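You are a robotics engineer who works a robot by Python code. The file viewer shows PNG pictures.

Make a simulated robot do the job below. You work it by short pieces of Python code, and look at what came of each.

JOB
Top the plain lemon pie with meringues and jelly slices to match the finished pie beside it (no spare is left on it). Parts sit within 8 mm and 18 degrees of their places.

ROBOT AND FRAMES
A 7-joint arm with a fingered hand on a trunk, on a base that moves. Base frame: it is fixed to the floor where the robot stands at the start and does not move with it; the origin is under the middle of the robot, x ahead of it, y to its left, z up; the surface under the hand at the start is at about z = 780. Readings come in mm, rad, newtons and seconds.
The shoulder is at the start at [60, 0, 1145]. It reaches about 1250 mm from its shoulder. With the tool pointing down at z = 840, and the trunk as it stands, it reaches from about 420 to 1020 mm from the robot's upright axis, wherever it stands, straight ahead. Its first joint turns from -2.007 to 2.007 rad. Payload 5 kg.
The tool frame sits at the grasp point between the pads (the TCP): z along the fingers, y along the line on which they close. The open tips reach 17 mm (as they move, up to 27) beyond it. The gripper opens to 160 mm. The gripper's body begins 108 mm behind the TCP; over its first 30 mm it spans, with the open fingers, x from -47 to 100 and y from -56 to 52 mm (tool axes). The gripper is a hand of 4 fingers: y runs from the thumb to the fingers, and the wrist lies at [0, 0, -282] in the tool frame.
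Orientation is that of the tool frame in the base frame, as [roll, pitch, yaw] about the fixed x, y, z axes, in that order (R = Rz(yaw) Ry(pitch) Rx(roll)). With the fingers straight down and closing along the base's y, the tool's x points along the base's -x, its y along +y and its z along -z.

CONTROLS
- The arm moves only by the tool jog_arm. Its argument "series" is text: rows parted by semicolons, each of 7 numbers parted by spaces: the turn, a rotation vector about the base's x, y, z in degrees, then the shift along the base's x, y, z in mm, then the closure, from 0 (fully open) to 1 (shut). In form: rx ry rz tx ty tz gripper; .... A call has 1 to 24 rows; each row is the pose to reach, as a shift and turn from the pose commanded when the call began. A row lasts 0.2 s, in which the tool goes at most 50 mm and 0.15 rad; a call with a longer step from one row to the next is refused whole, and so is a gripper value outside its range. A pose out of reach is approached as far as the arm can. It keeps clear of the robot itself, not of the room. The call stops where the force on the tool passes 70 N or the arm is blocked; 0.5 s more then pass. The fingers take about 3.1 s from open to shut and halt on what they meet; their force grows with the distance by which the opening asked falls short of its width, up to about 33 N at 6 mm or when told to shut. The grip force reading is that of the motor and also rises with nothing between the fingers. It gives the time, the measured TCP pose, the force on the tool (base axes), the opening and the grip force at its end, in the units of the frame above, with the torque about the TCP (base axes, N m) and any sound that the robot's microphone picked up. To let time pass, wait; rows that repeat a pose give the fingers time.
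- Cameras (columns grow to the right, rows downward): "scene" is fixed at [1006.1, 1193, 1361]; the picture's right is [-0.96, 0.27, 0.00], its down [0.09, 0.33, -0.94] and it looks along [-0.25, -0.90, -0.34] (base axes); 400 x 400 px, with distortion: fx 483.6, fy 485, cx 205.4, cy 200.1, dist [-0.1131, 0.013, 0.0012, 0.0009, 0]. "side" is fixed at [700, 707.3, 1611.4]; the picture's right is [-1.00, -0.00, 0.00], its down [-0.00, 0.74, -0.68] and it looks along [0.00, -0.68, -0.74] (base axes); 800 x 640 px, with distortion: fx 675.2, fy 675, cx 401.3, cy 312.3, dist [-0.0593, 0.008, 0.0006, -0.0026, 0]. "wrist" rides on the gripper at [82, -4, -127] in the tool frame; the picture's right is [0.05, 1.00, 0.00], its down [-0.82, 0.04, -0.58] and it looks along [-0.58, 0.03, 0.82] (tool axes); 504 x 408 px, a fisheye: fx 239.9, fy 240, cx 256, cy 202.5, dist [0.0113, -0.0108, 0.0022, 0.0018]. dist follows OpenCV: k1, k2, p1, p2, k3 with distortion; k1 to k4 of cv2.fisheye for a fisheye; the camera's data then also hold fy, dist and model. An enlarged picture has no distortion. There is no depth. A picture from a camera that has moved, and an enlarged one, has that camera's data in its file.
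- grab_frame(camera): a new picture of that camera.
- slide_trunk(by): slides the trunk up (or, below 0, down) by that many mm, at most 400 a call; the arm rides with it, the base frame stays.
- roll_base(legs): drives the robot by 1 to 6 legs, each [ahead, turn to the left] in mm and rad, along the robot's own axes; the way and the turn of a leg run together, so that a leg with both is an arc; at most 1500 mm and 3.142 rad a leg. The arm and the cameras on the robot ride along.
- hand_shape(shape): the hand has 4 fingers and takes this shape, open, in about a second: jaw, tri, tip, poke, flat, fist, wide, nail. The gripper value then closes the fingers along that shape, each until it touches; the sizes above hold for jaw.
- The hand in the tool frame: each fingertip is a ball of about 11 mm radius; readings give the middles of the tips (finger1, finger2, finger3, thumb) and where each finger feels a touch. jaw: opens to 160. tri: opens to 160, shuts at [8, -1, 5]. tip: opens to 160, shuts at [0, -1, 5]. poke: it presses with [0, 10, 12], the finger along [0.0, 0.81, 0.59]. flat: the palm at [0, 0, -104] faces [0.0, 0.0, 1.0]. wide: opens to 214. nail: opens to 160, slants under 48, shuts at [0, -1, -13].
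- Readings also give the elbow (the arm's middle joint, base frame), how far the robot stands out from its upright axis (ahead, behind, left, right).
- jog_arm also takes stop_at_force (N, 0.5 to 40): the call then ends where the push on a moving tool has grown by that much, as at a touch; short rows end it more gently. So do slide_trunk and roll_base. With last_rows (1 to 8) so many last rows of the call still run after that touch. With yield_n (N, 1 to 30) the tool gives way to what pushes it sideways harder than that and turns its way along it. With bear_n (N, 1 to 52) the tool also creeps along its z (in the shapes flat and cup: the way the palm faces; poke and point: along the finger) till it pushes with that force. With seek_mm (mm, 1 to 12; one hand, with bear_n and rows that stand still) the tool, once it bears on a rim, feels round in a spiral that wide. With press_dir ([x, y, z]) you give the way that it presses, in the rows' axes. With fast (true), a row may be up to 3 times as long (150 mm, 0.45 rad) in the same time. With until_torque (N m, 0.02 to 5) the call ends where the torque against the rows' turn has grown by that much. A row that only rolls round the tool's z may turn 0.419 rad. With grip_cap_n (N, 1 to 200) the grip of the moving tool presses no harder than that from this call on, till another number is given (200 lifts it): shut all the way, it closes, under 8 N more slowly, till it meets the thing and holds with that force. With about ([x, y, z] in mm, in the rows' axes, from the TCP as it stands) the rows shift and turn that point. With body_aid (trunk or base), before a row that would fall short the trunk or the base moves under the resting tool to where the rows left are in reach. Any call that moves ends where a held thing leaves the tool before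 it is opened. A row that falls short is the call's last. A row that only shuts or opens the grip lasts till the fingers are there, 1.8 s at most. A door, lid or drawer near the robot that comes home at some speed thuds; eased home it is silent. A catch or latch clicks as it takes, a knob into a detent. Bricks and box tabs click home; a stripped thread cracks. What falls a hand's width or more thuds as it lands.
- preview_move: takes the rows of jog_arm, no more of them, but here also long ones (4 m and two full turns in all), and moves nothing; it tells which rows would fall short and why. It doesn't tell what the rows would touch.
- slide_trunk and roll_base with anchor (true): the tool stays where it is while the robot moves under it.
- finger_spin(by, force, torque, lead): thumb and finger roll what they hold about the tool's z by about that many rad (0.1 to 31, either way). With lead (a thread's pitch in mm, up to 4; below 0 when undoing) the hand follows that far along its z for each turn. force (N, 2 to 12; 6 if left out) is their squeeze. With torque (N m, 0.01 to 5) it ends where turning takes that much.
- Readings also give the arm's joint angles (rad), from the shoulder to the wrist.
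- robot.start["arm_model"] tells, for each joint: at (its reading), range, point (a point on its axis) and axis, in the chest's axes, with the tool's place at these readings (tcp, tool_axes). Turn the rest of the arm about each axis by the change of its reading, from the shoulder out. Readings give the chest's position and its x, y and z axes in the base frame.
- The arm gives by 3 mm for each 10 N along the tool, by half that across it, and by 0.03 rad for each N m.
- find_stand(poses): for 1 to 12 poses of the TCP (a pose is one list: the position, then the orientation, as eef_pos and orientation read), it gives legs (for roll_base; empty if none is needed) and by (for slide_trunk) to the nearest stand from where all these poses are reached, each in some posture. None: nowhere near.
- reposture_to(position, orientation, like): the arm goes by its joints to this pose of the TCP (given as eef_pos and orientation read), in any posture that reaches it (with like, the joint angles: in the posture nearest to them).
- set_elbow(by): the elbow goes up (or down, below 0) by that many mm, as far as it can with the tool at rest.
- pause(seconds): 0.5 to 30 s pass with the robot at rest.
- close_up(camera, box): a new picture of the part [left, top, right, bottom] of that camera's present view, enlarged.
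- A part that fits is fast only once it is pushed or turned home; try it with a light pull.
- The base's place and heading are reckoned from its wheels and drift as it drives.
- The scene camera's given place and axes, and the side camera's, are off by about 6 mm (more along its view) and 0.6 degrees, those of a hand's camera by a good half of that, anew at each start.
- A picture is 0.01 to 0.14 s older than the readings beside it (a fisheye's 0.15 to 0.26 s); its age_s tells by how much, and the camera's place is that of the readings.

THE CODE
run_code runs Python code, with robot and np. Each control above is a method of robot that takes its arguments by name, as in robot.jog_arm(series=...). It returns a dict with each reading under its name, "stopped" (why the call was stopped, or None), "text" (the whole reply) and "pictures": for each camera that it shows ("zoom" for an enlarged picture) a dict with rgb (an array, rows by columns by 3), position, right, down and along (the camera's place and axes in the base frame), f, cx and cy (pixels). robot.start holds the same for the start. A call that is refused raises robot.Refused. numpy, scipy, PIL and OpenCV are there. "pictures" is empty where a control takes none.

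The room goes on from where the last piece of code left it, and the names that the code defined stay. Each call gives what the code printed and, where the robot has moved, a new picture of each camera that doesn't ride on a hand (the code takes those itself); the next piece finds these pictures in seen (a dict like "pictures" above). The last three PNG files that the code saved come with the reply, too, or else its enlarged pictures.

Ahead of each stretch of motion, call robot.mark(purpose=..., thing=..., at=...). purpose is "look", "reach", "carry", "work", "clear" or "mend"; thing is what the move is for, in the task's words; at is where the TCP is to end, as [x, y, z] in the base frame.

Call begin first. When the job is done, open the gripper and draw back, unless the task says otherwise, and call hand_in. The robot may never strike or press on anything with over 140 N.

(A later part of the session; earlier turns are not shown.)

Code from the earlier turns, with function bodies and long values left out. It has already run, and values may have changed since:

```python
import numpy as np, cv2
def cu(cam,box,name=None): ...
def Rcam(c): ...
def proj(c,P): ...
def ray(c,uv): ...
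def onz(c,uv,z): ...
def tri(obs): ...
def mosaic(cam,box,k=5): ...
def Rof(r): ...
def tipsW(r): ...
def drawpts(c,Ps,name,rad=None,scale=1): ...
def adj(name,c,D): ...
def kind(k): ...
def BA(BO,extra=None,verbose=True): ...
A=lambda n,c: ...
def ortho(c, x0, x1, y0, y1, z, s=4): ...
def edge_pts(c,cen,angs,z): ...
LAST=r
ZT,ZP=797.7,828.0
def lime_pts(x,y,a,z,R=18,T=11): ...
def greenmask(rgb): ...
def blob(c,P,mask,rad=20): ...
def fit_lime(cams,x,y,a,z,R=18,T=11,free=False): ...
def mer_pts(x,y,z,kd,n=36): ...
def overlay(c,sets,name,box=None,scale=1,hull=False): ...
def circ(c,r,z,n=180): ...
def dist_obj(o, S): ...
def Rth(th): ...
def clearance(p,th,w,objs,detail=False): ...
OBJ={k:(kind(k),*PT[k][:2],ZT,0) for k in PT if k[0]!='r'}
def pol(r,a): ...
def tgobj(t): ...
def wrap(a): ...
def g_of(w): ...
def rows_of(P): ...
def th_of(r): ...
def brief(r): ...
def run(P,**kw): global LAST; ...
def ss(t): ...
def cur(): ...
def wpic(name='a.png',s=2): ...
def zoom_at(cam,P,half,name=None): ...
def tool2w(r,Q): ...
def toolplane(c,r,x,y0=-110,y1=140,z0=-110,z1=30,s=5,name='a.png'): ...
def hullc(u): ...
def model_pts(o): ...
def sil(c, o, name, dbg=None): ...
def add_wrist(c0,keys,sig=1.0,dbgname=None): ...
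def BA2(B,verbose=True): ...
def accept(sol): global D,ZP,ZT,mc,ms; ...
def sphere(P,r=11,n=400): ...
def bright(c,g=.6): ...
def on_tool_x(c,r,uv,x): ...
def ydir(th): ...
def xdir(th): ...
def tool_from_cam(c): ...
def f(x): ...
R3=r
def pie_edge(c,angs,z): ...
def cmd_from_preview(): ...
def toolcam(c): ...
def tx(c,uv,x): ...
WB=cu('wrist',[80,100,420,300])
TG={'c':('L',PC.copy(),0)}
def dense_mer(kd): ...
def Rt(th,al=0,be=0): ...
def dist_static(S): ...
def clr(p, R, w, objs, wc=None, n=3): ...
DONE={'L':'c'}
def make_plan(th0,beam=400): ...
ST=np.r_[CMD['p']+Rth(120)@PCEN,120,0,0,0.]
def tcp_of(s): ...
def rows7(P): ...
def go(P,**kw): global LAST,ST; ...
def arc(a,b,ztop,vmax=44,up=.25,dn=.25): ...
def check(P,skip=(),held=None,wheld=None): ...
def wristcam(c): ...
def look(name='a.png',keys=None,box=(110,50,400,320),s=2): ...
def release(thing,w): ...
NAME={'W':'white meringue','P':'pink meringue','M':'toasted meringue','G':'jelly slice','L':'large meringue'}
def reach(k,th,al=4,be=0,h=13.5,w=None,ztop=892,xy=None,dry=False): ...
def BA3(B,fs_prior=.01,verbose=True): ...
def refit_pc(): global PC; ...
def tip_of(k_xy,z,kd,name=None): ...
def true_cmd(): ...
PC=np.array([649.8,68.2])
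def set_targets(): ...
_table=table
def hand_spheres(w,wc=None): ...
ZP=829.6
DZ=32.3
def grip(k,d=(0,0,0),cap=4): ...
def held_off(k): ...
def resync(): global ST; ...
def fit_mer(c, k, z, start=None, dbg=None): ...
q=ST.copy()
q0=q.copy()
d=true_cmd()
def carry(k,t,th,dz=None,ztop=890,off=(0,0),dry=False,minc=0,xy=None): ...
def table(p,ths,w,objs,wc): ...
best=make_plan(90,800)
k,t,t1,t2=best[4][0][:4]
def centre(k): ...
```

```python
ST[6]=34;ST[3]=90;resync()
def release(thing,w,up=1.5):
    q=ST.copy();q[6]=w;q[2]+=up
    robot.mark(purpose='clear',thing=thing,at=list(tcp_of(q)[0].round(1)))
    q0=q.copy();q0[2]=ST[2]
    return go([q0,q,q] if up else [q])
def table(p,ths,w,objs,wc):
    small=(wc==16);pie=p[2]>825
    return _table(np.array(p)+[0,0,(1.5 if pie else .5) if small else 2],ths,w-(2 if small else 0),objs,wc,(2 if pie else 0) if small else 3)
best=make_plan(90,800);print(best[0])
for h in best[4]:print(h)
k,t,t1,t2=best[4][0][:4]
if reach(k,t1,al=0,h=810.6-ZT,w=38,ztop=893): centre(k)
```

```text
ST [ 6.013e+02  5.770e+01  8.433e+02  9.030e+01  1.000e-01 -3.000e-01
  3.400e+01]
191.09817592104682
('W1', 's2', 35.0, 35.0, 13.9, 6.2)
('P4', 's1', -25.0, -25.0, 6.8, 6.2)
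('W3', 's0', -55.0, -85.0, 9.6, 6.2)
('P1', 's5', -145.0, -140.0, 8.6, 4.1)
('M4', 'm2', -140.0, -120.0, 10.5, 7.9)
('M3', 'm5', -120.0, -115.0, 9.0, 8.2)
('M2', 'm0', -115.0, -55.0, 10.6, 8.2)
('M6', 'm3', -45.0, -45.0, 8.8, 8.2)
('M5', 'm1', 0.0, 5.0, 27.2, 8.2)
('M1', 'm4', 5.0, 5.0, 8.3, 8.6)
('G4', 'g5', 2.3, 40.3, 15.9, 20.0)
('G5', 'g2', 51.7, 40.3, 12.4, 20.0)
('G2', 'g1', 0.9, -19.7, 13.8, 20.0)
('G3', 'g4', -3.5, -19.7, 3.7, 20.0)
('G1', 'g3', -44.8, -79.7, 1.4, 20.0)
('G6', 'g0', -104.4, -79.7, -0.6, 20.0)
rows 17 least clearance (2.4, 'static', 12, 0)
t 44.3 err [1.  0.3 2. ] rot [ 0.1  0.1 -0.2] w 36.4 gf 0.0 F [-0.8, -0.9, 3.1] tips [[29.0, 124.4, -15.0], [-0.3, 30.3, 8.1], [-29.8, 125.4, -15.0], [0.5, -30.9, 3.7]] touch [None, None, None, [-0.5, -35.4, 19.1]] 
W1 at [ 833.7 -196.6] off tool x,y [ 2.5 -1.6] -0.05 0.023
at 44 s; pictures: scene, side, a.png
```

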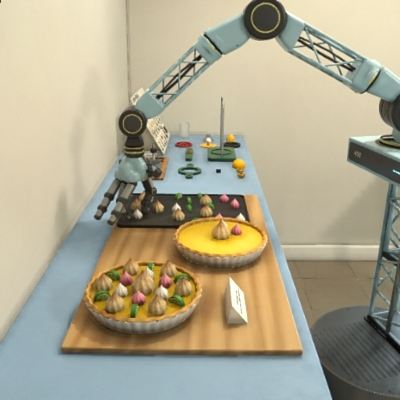

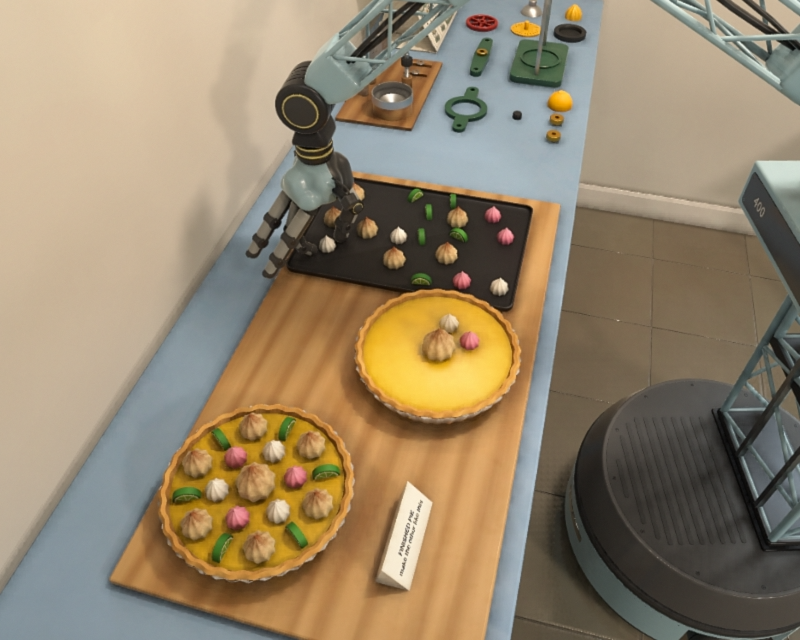

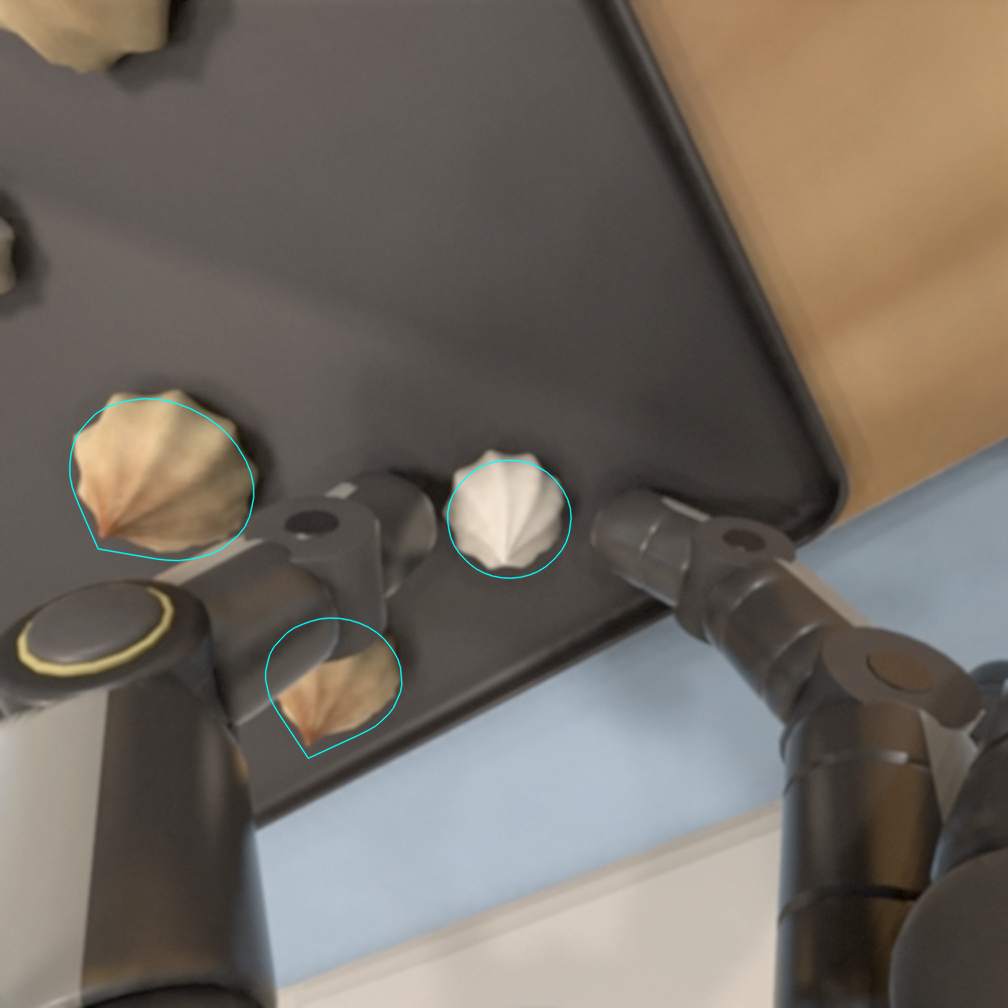

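```python
def grip_small(k,o,dz=0):
    q0=ST.copy();q0[:2]+=o[0]*xdir(ST[3])+o[1]*ydir(ST[3]);q0[2]+=dz;q=q0.copy();q[6]=16
    r=go([q0,q0,q,q],grip_cap_n=4,bear_n=2.5)
    d=true_cmd();ST[:3]+=d;print('cmd shift',d.round(1),ST[:3].round(1))
    t=r.get('touch');ok=t is not None and t[1] is not None and t[3] is not None and 21<r['width']<28 and r['grasp_force']>2.5
    print('held' if ok else 'NOT HELD');return ok
def carry(k,t,th,z,al=2,be=None,ztop=890,off=(0,0),dry=False,minc=0,xy=None):
    b=ST.copy();b[:2]=(TG[t][1] if xy is None else xy)-off[0]*xdir(th)-off[1]*ydir(th);b[2]=z;b[3]=th;b[4]=al
    if be is not None:b[5]=be
    a=ST.copy();a[2]+=2;a0=ST.copy();a0[2]+=.8
    P=np.r_[[a0,a],arc(a,b,ztop)];c=check(P,[k],k,LAST['width']+3)
    tx_=robot.preview_move(series=rows7(P))['text'].split('\n')[0]
    if dry or c<minc or 'every row' not in tx_: print('not run',tx_);return
    robot.mark(purpose='carry',thing=NAME[k[0]],at=list(tcp_of(b)[0].round(1)));r=go(P)
    if not r['stopped']: OBJ[k]=tgobj(t);DONE[k]=t
    else: ST[3]=th_of(r);resync()
    return r
ok=grip_small('W1',(2.5,-1.0),.5)
o=centre('W1')
if ok and abs(o[0])<2: carry('W1','s2',35,845.0,off=(o[0]*.5,.5),ztop=897);look('b.png')
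```

```text
t 45.6 err [0.7 0.9 0.4] rot [-0.  0. -0.] w 23.3 gf 3.8 F [-0.35, -0.26, 3.35] tips [[29.9, 124.2, -13.7], [0.0, 22.4, 6.4], [-30.2, 125.2, -14.4], [-0.5, -26.2, 5.1]] touch [None, [-1.2, 13.0, 7.5], None, [-1.1, -24.2, 14.6]] 
cmd shift [ 0.6  0.9 -0.2] [ 834.8 -195.3  810.9]
held
W1 at [ 834.8 -196.4] off tool x,y [-0.9 -0.6] -0.04 0.033
rows 20 least clearance (7.4, 'static', 12, 19)
STOPPED at [ 835.12391544 -195.13496375  829.90078176]
t 47.1 err [ 0.2  0.1 -0. ] rot [-1.1  1.7 -0.2] w 17.6 gf 3.0 F [-0.1, -0.3, 0.0] tips [[30.2, 121.3, -11.4], [-0.7, 14.5, 4.9], [-30.6, 121.2, -11.7], [-0.6, -21.5, 4.0]] touch None stopped in row 6: the held thing left the tool; the commanded pose is now the measured one
   > stopped in row 6: the held thing left the tool; the commanded pose is now the measured one
ST [ 8.346e+02 -1.947e+02  8.300e+02  3.480e+01 -0.000e+00  1.000e-01
  1.600e+01]
at 47 s; pictures: scene, side, a.png, b.png
```

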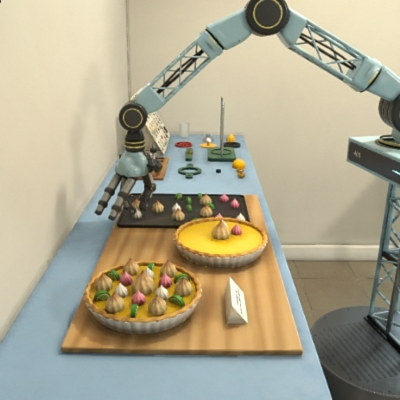

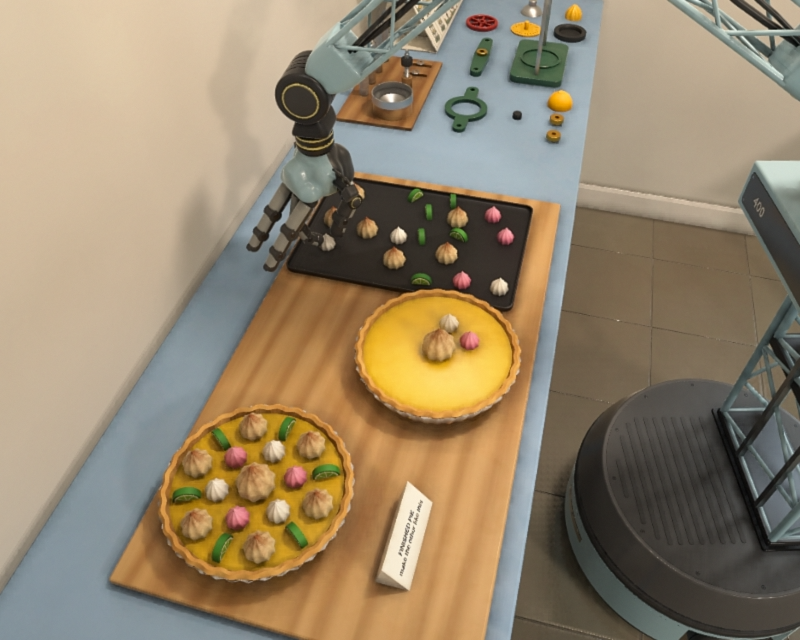

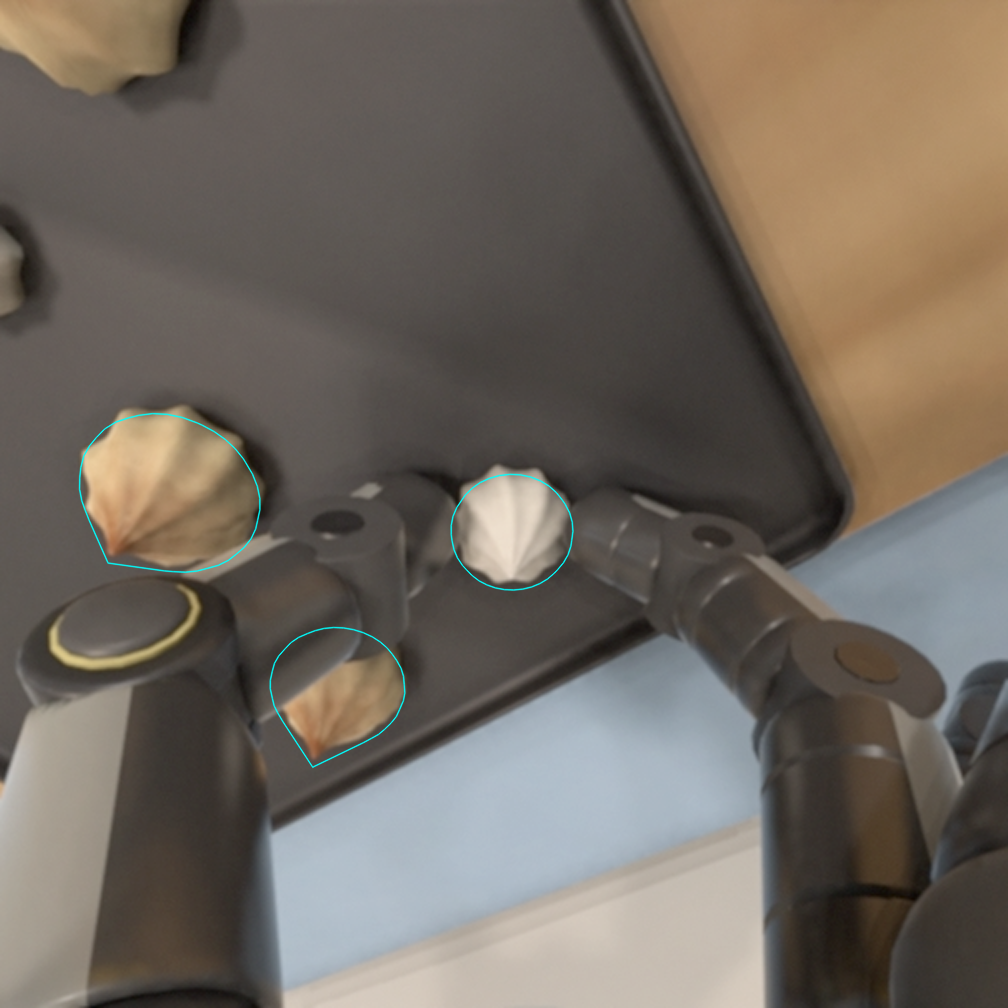

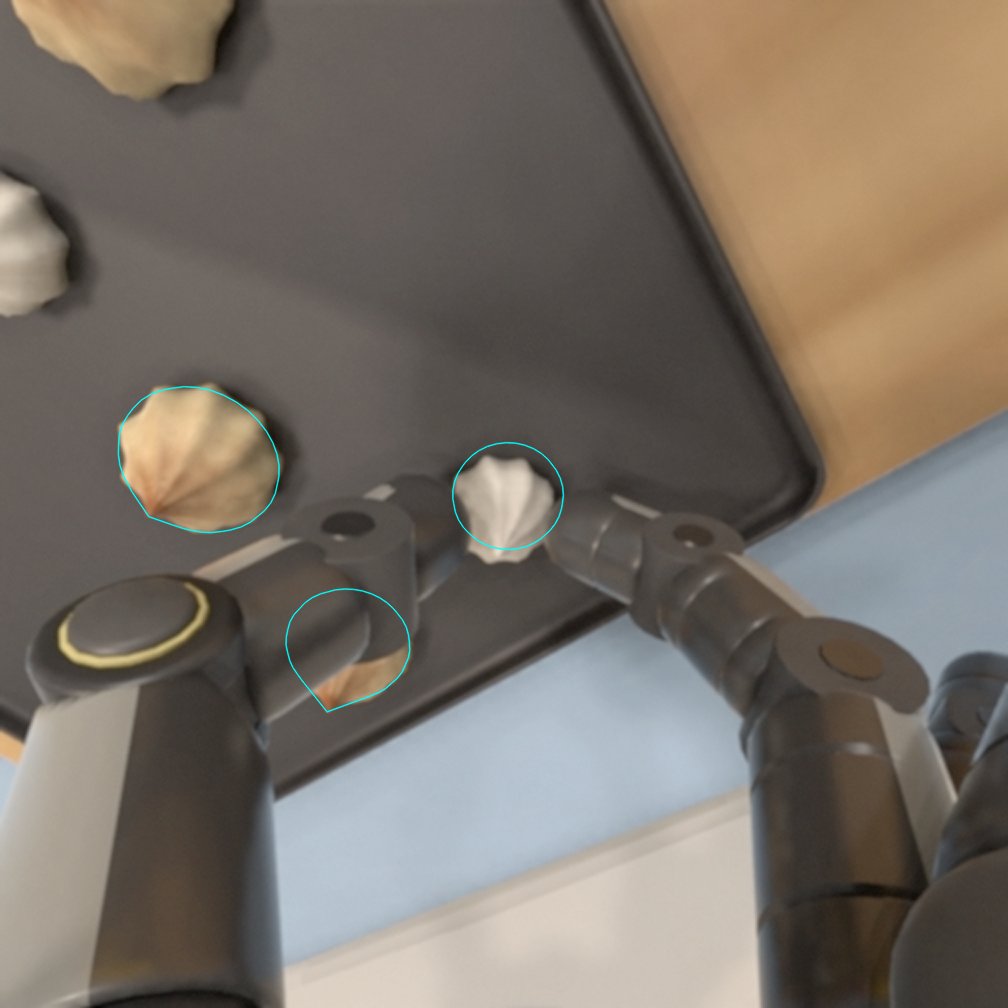

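```python
c0=cu('wrist',(205,130,305,230));tc=toolcam(c0)
f=np.array(LAST['fingertips'])
overlay(bright(tc,.5),[sphere(f[1],10.5),sphere(f[3],12)],'a.png',None,2.4,True)
f3=np.array(R3['fingertips'])
overlay(bright(toolcam(WB),.6),[sphere(f3[1],10.5),sphere(f3[3]+[0,1,0],12)],'b.png',[150,170,400,300],5,True)
c=A('wrist',wristcam(cu('wrist',(110,50,400,320))));xy=fit_mer(c,'W1',ZT)[0];print(xy,(xy-ST[:2])@xdir(ST[3]),(xy-ST[:2])@ydir(ST[3]))
cs=zoom_at('side',[*xy,ZT+25],53);cc=zoom_at('scene',[*xy,ZT+25],33)
p,R=tcp_of(ST);TT=p+f@R.T
overlay(bright(A('side',cs)),[mer_pts(*xy,ZT,2),sphere(TT[1],10.5),sphere(TT[3],12)],'c.png',None,1.6,True)
```

```text
[ 837.54115553 -202.4599882 ] -8.045801349917307 -1.9779226948637676
at 47 s; pictures: a.png, b.png, c.png
```

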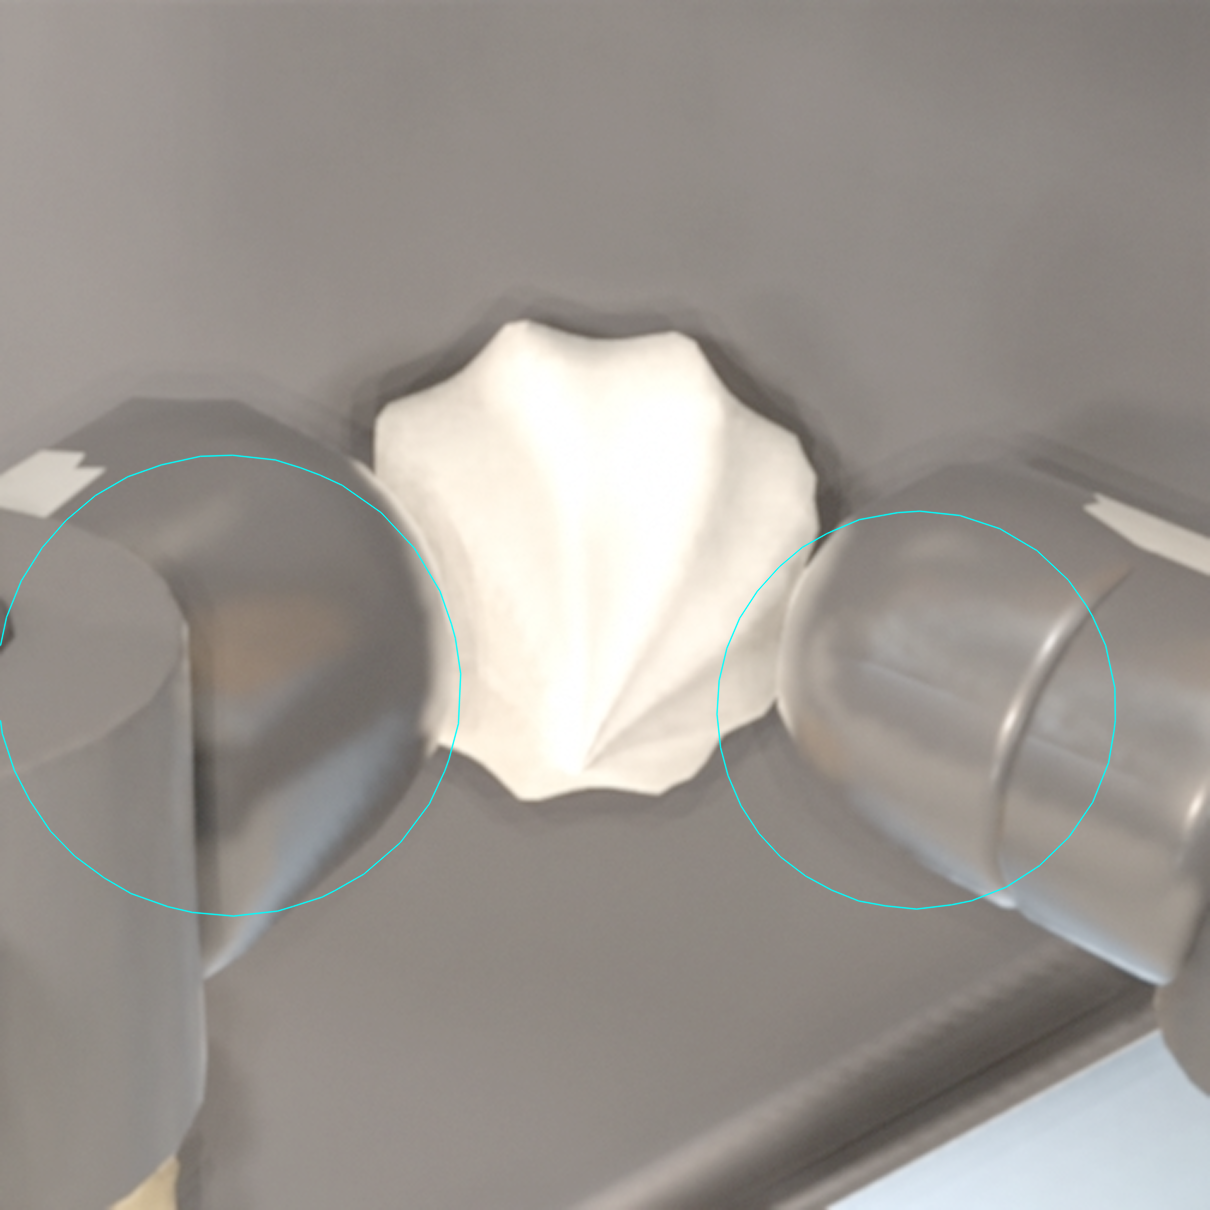

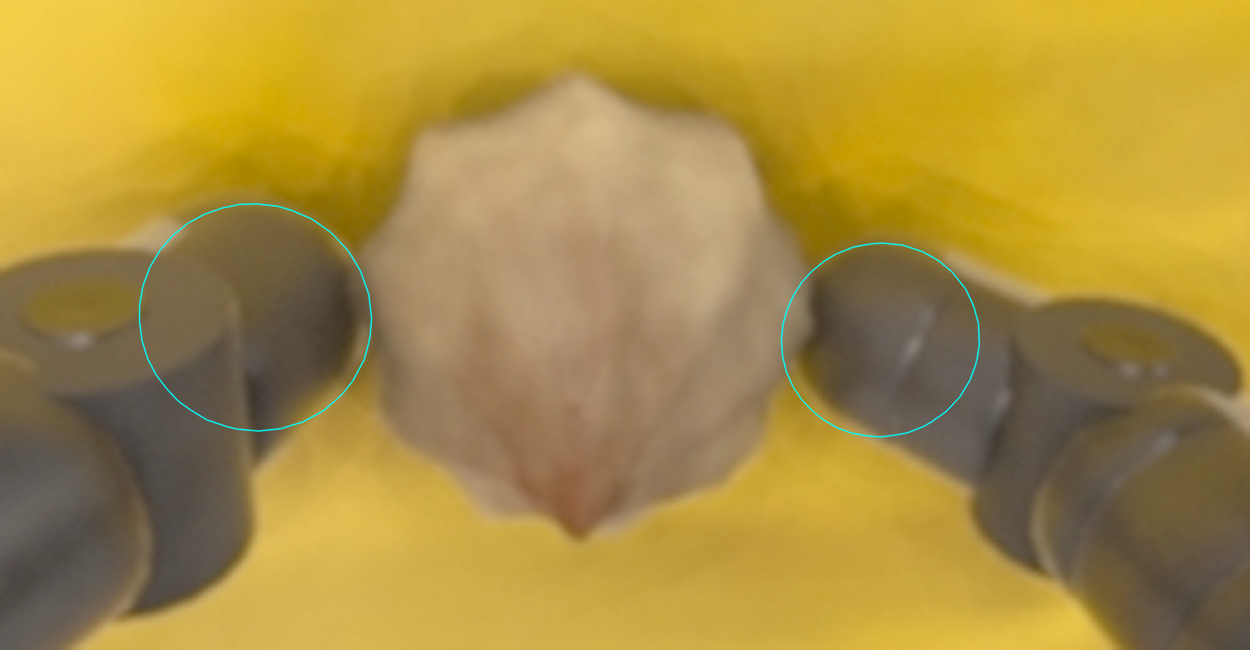

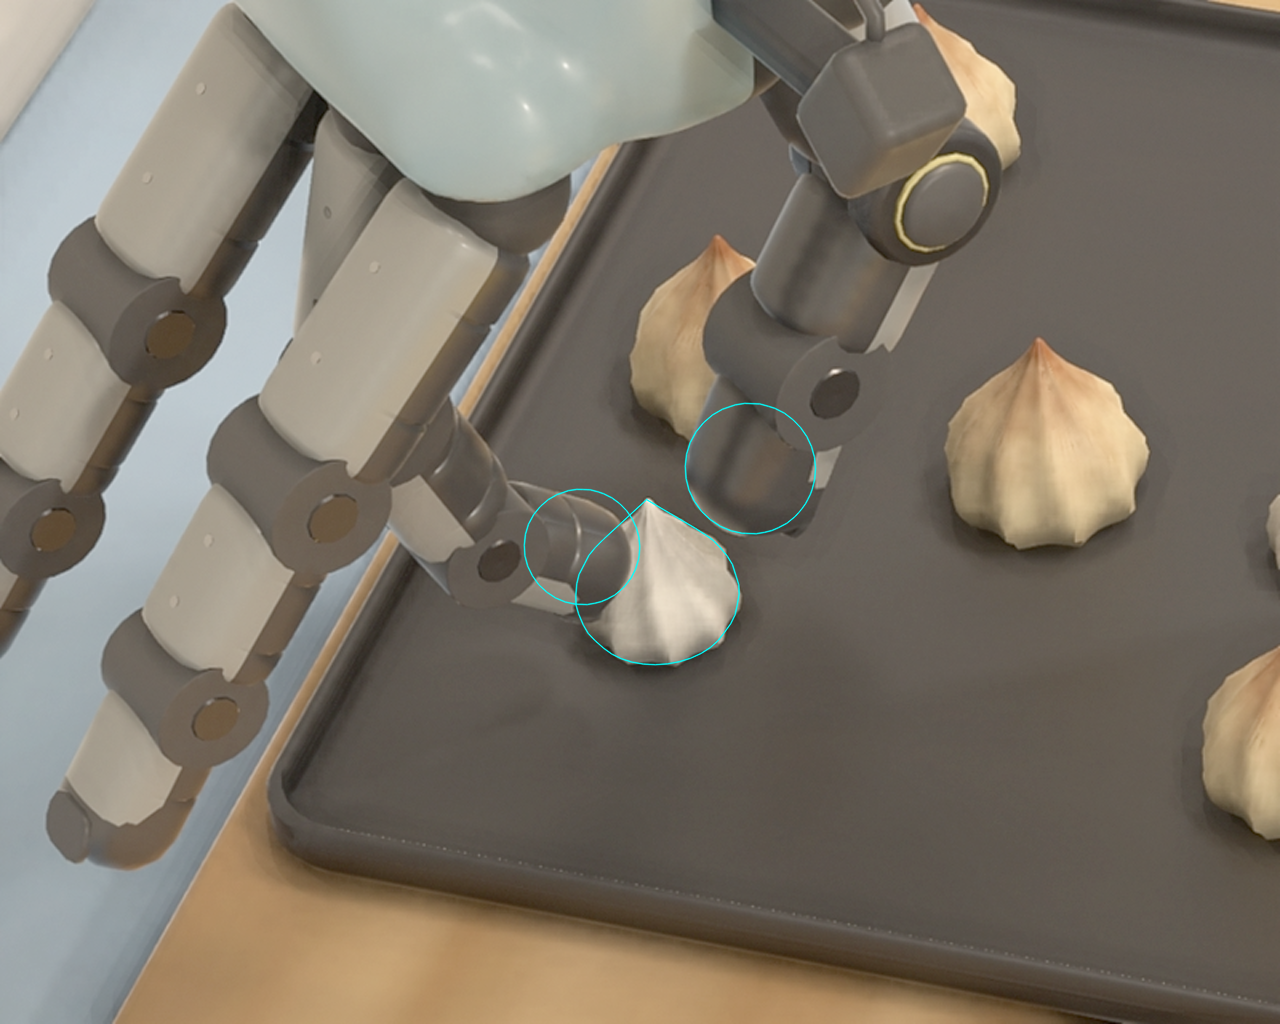

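```python
def tz(c,uv,z): c=toolcam(c);d=ray(c,uv)[0];return (c['position']+d*(z-c['position'][2])/d[2])
print('thumb',tz(c0,np.array((215,632))/2.4,4.0),'finger',tz(c0,np.array((965,665))/2.4,5.2))
print('WB thumb',tz(WB,np.array((248,310))/5+[150,170],4.0),'finger',tz(WB,np.array((893,337))/5+[150,170],6))
XB=1.9
VIEWS=[]
def centre(k,touch=None,name='a.png'):
    # the part's middle from the true pinch line, along tool x and y
    c=wristcam(cu('wrist',(110,50,400,320)));p,R=tcp_of(ST);t=LAST.get('touch')
    if touch is None: touch=t is not None and t[3] is not None and t[3][2]>13
    if touch: c['position']=c['position']+[0,0,(ZT+19.0)-(c['position'][2]+(R@[-82.3,4.2,127.2])[2])]
    c=A('wrist',c);xy,a,b=fit_mer(c,k,ZT);d=xy-ST[:2];o=np.array([d@xdir(ST[3])-XB,d@ydir(ST[3])])
    overlay(bright(c,.7),[mer_pts(*xy,ZT,OBJ[k][0])],name,[130,130,380,380],3,True)
    print(k,'seen at',xy.round(1),'off the pinch',o.round(1),'touching',touch,round(a,2),round(b,3));return o
OBJ['W1']=(2,838.3,-203.5,ZT,0)
a=ST.copy();b=np.r_[OBJ['W1'][1:3],812.2,35,0,0,38]
q1=a.copy();q1[6]=28;q1[:2]=(a[:2]+b[:2])/2;q2=b.copy();q2[2]=a[2]-1
P=[q1,q2]+[np.r_[b[:2],z,b[3:]] for z in(823,816.5,813.3,812.2)]
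check(np.array(P),['W1'])
robot.mark(purpose='mend',thing='white meringue',at=list(tcp_of(b)[0].round(1)))
go(P);o=centre('W1')
```

```text
thumb [  2.59336703 -22.2078524    4.        ] finger [ 2.00601706 16.92603611  5.2       ]
WB thumb [  1.7530456  -35.85983449   4.        ] finger [ 0.93621347 33.30765621  6.        ]
rows 6 least clearance (9.8, 'static', 12, 5)
t 48.6 err [ 1.2 -0.4 -0.5] rot [ 0.   0.1 -0.1] w 38.0 gf 0.0 F [0.2, -0.2, 0.0] tips [[29.8, 124.5, -14.1], [0.2, 29.5, 6.0], [-30.5, 123.0, -14.6], [0.2, -32.6, 4.3]] touch None 
W1 seen at [ 835.5 -200.7] off the pinch [ 2.  -0.7] touching False -0.04 0.024
at 49 s; pictures: scene, side, a.png
```

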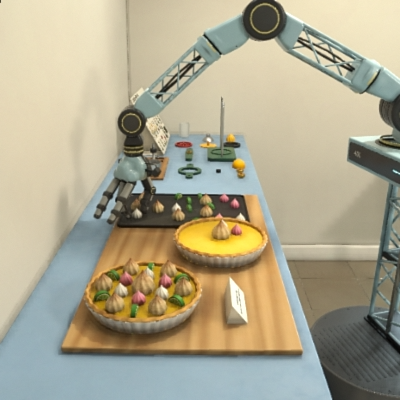

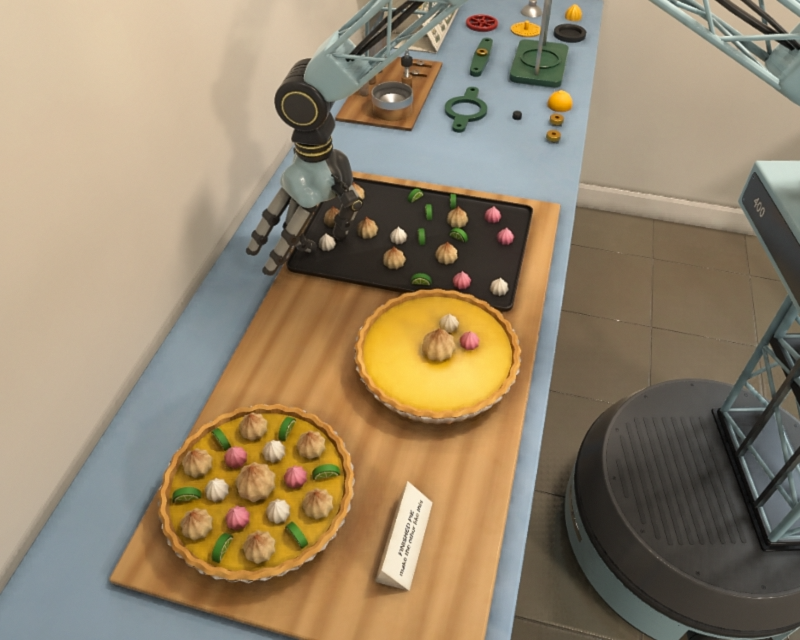

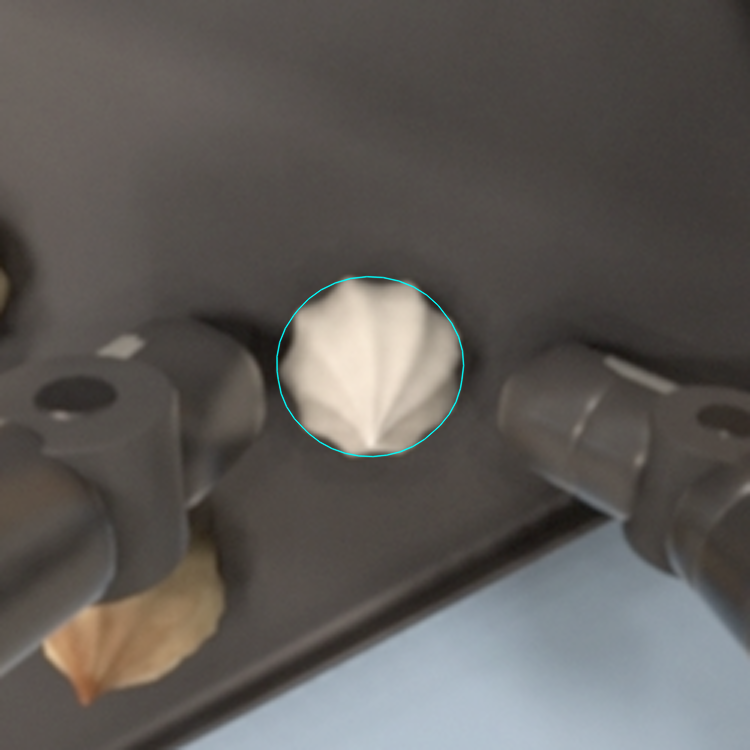

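```python
ok=grip_small('W1',(1.7,-.3),-1.2)
o=centre('W1',True)
```

```text
t 49.9 err [-0.8 -1.8  0.5] rot [-0.   0.1 -0.1] w 26.9 gf 4.2 F [-0.62, -0.6, 3.07] tips [[30.4, 118.6, -10.5], [-0.1, 22.7, 6.1], [-29.9, 118.5, -9.4], [-0.2, -25.7, 4.0]] touch [None, [-1.3, 14.1, 8.4], None, [1.2, -23.5, 13.4]] 
cmd shift [ 0.2 -0.6 -0.4] [ 837.3 -202.9  810.6]
held
W1 seen at [ 836.8 -202.5] off the pinch [-1.3 -0.2] touching True -0.03 0.031
at 50 s; pictures: scene, side, a.png
```

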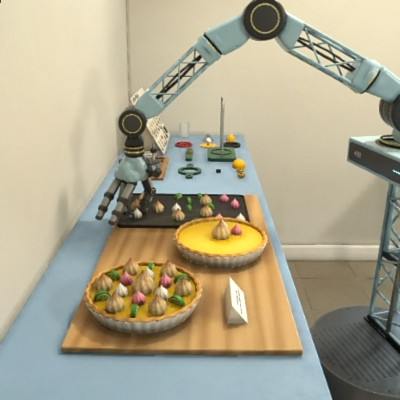

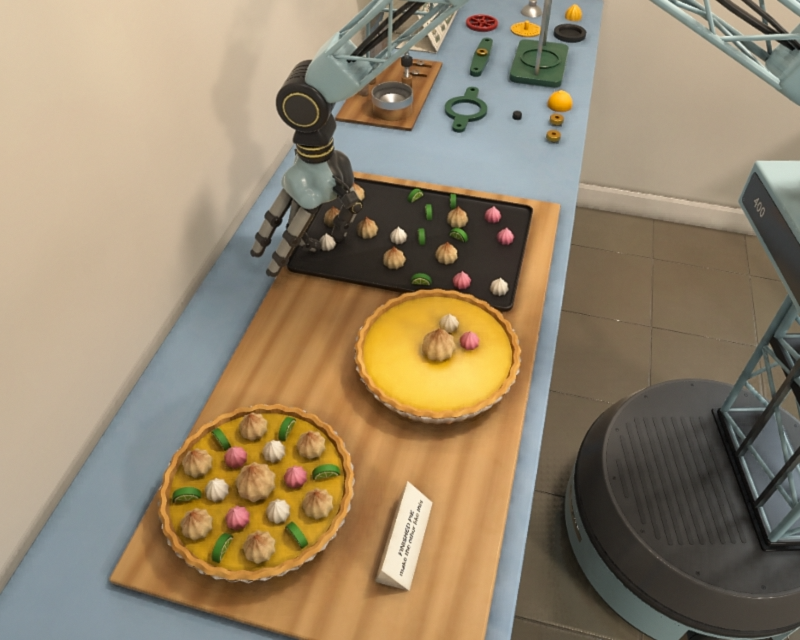

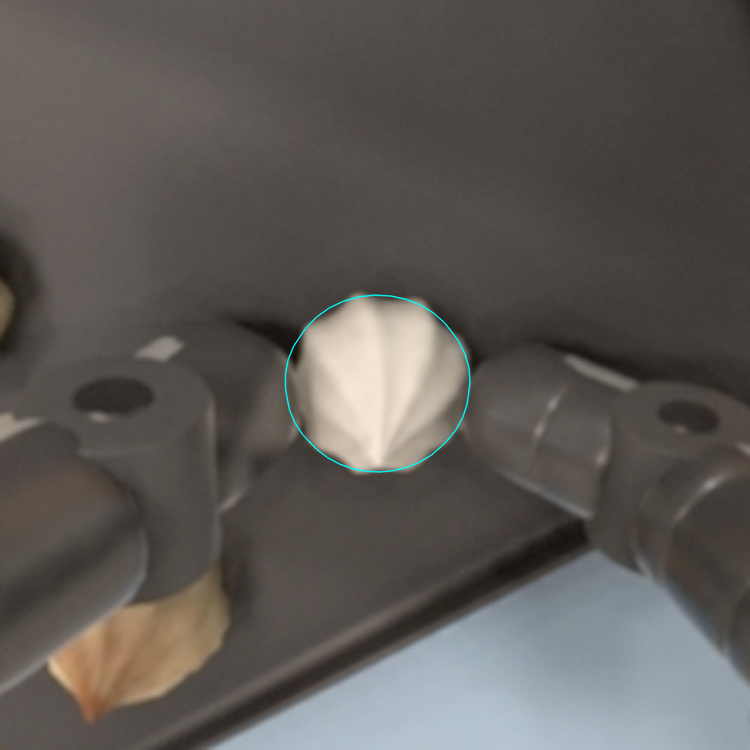

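```python
r=carry('W1','s2',35,845.0,off=(0,.5),ztop=897);c=look('b.png')
```

```text
rows 20 least clearance (6.7, 'P3', 6, 19)
t 54.4 err [-0.4  0.3  1.3] rot [-0.1  0.2  0. ] w 23.4 gf 3.9 F [-0.2, 0.0, 7.0] tips [[30.6, 113.2, -6.7], [0.0, 21.9, 6.3], [-29.4, 105.5, -1.1], [0.2, -21.7, 3.3]] touch [None, [-0.1, 14.0, 8.4], None, [-0.1, -13.5, 7.8]]
at 54 s; pictures: scene, side, b.png
```

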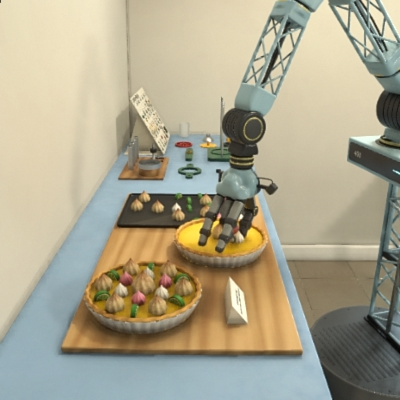

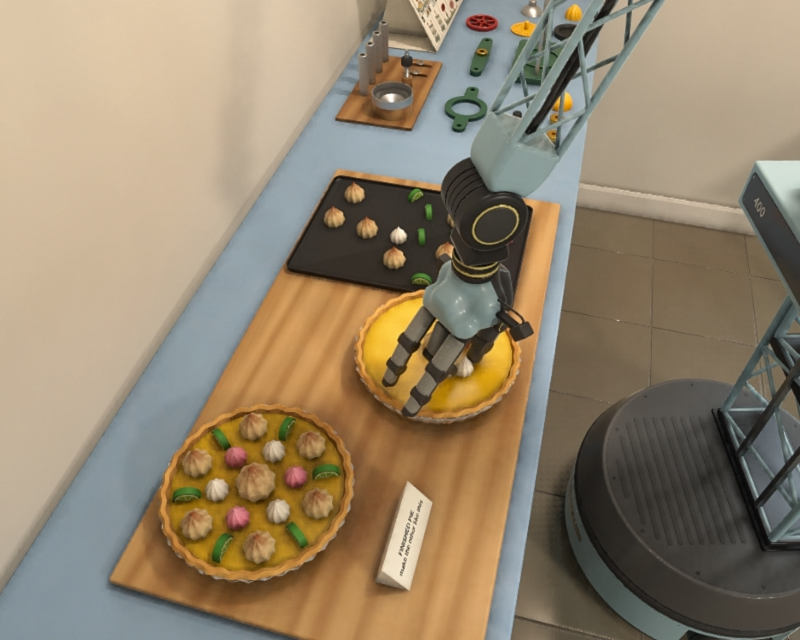

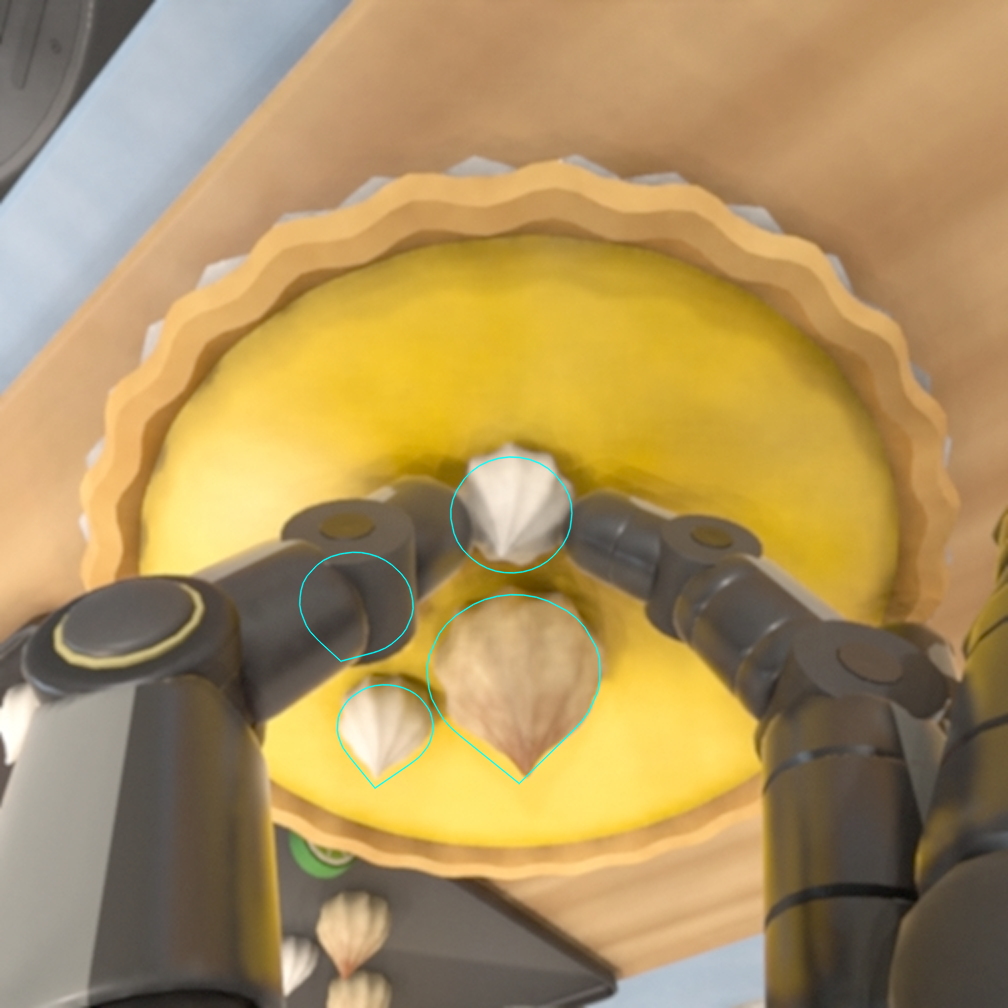

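```python
release('white meringue',34,up=1.5);LASTPUT='W1'
best=make_plan(35,800);print(best[0])
for h in best[4]:print(h)
c=look('b.png')
```

```text
t 56.8 err [ 1.5 -1.1  0.8] rot [0.1 0.2 0.2] w 33.7 gf 0.1 F [-0.6, -0.2, -0.5] tips [[29.7, 124.8, -14.6], [-0.5, 26.8, 6.8], [-29.3, 118.9, -8.9], [-0.1, -29.8, 3.9]] touch None 
185.2743183081255
('P4', 's1', -25.0, -25.0, 6.8, 6.2)
('W3', 's0', -55.0, -85.0, 9.6, 6.2)
('P1', 's5', -145.0, -140.0, 8.6, 4.1)
('M4', 'm2', -140.0, -120.0, 10.5, 7.9)
('M3', 'm5', -120.0, -115.0, 9.0, 8.2)
('M2', 'm0', -115.0, -55.0, 10.6, 8.2)
('M6', 'm3', -45.0, -45.0, 8.8, 8.2)
('M5', 'm1', 0.0, 5.0, 27.2, 8.2)
('M1', 'm4', 5.0, 5.0, 8.3, 8.6)
('G4', 'g5', 2.3, 40.3, 15.9, 20.0)
('G5', 'g2', 51.7, 40.3, 12.4, 20.0)
('G2', 'g1', 0.9, -19.7, 13.8, 20.0)
('G3', 'g4', -3.5, -19.7, 3.7, 20.0)
('G1', 'g3', -44.8, -79.7, 1.4, 20.0)
('G6', 'g0', -104.4, -79.7, -0.6, 20.0)
at 57 s; pictures: scene, side, b.png
```

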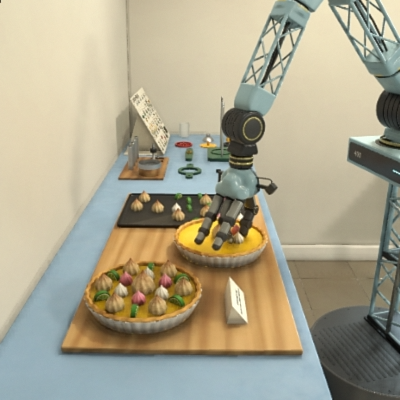

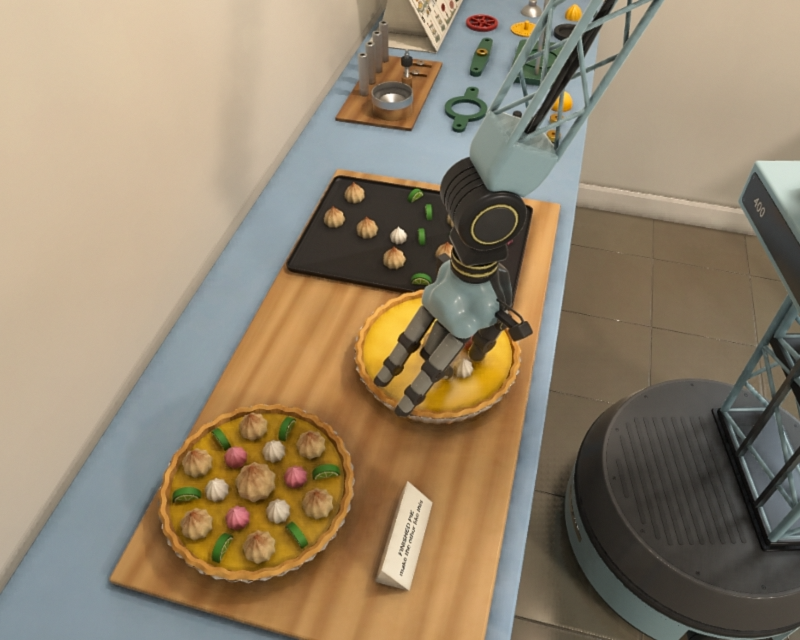

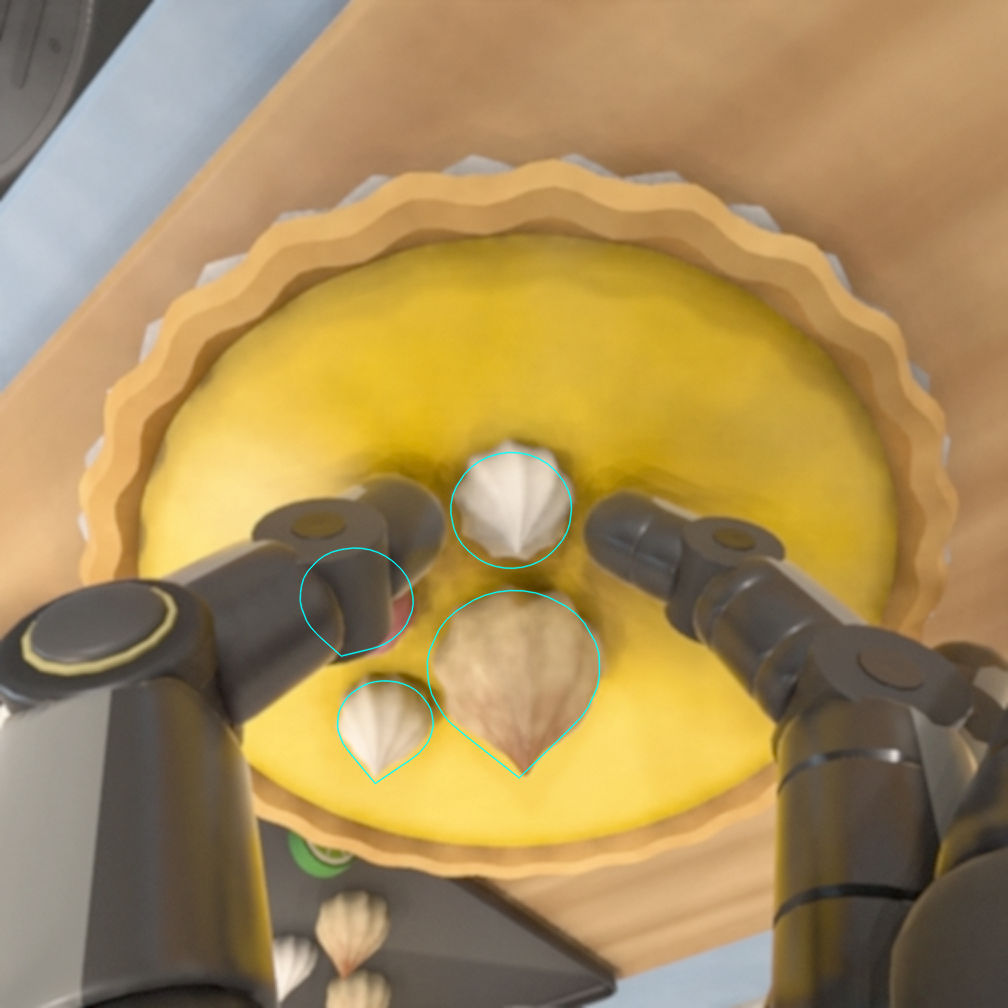

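```python
def centre(k,name='a.png'):
    # the part's middle from the true pinch line, along tool x and y
    c0=wristcam(cu('wrist',(110,50,400,320)))
    c=A('wrist',c0);xy,a,b=fit_mer(c,k,ZT);d=xy-ST[:2];o=np.array([d@xdir(ST[3])-XB,d@ydir(ST[3])])
    overlay(bright(c,.7),[mer_pts(*xy,ZT,OBJ[k][0])],name,[130,130,380,380],3,True)
    cen=hullc(proj(c,mer_pts(*xy,ZT,OBJ[k][0])))[0]*2+.5
    print(k,'seen at',xy.round(1),'off the pinch',o.round(1),'pixel',cen.round(1),round(a,2),round(b,3));return o
r=reach('P4',-25,al=0,h=812.2-ZT,w=38,ztop=897)
if r: o=centre('P4')
c=zoom_at('side',[*PC,ZP+20],60);overlay(A('side',c),[model_pts(OBJ[k]) for k in DONE],'b.png',None,1,True)
```

```text
rows 16 least clearance (6.7, 'M4', 15, 15)
t 60.4 err [-1.1 -2.6  0.4] rot [ 0.1 -0.1  0.2] w 35.4 gf 0.1 F [0.2, 0.7, 0.0] tips [[29.7, 124.8, -14.6], [0.1, 28.3, 7.3], [-30.1, 123.2, -12.3], [-0.7, -31.8, 4.4]] touch None 
P4 seen at [ 601.5 -101.4] off the pinch [ 0.1 -0.6] pixel [509.6 506.7] -0.02 0.025
at 60 s; pictures: scene, side, a.png, b.png
```

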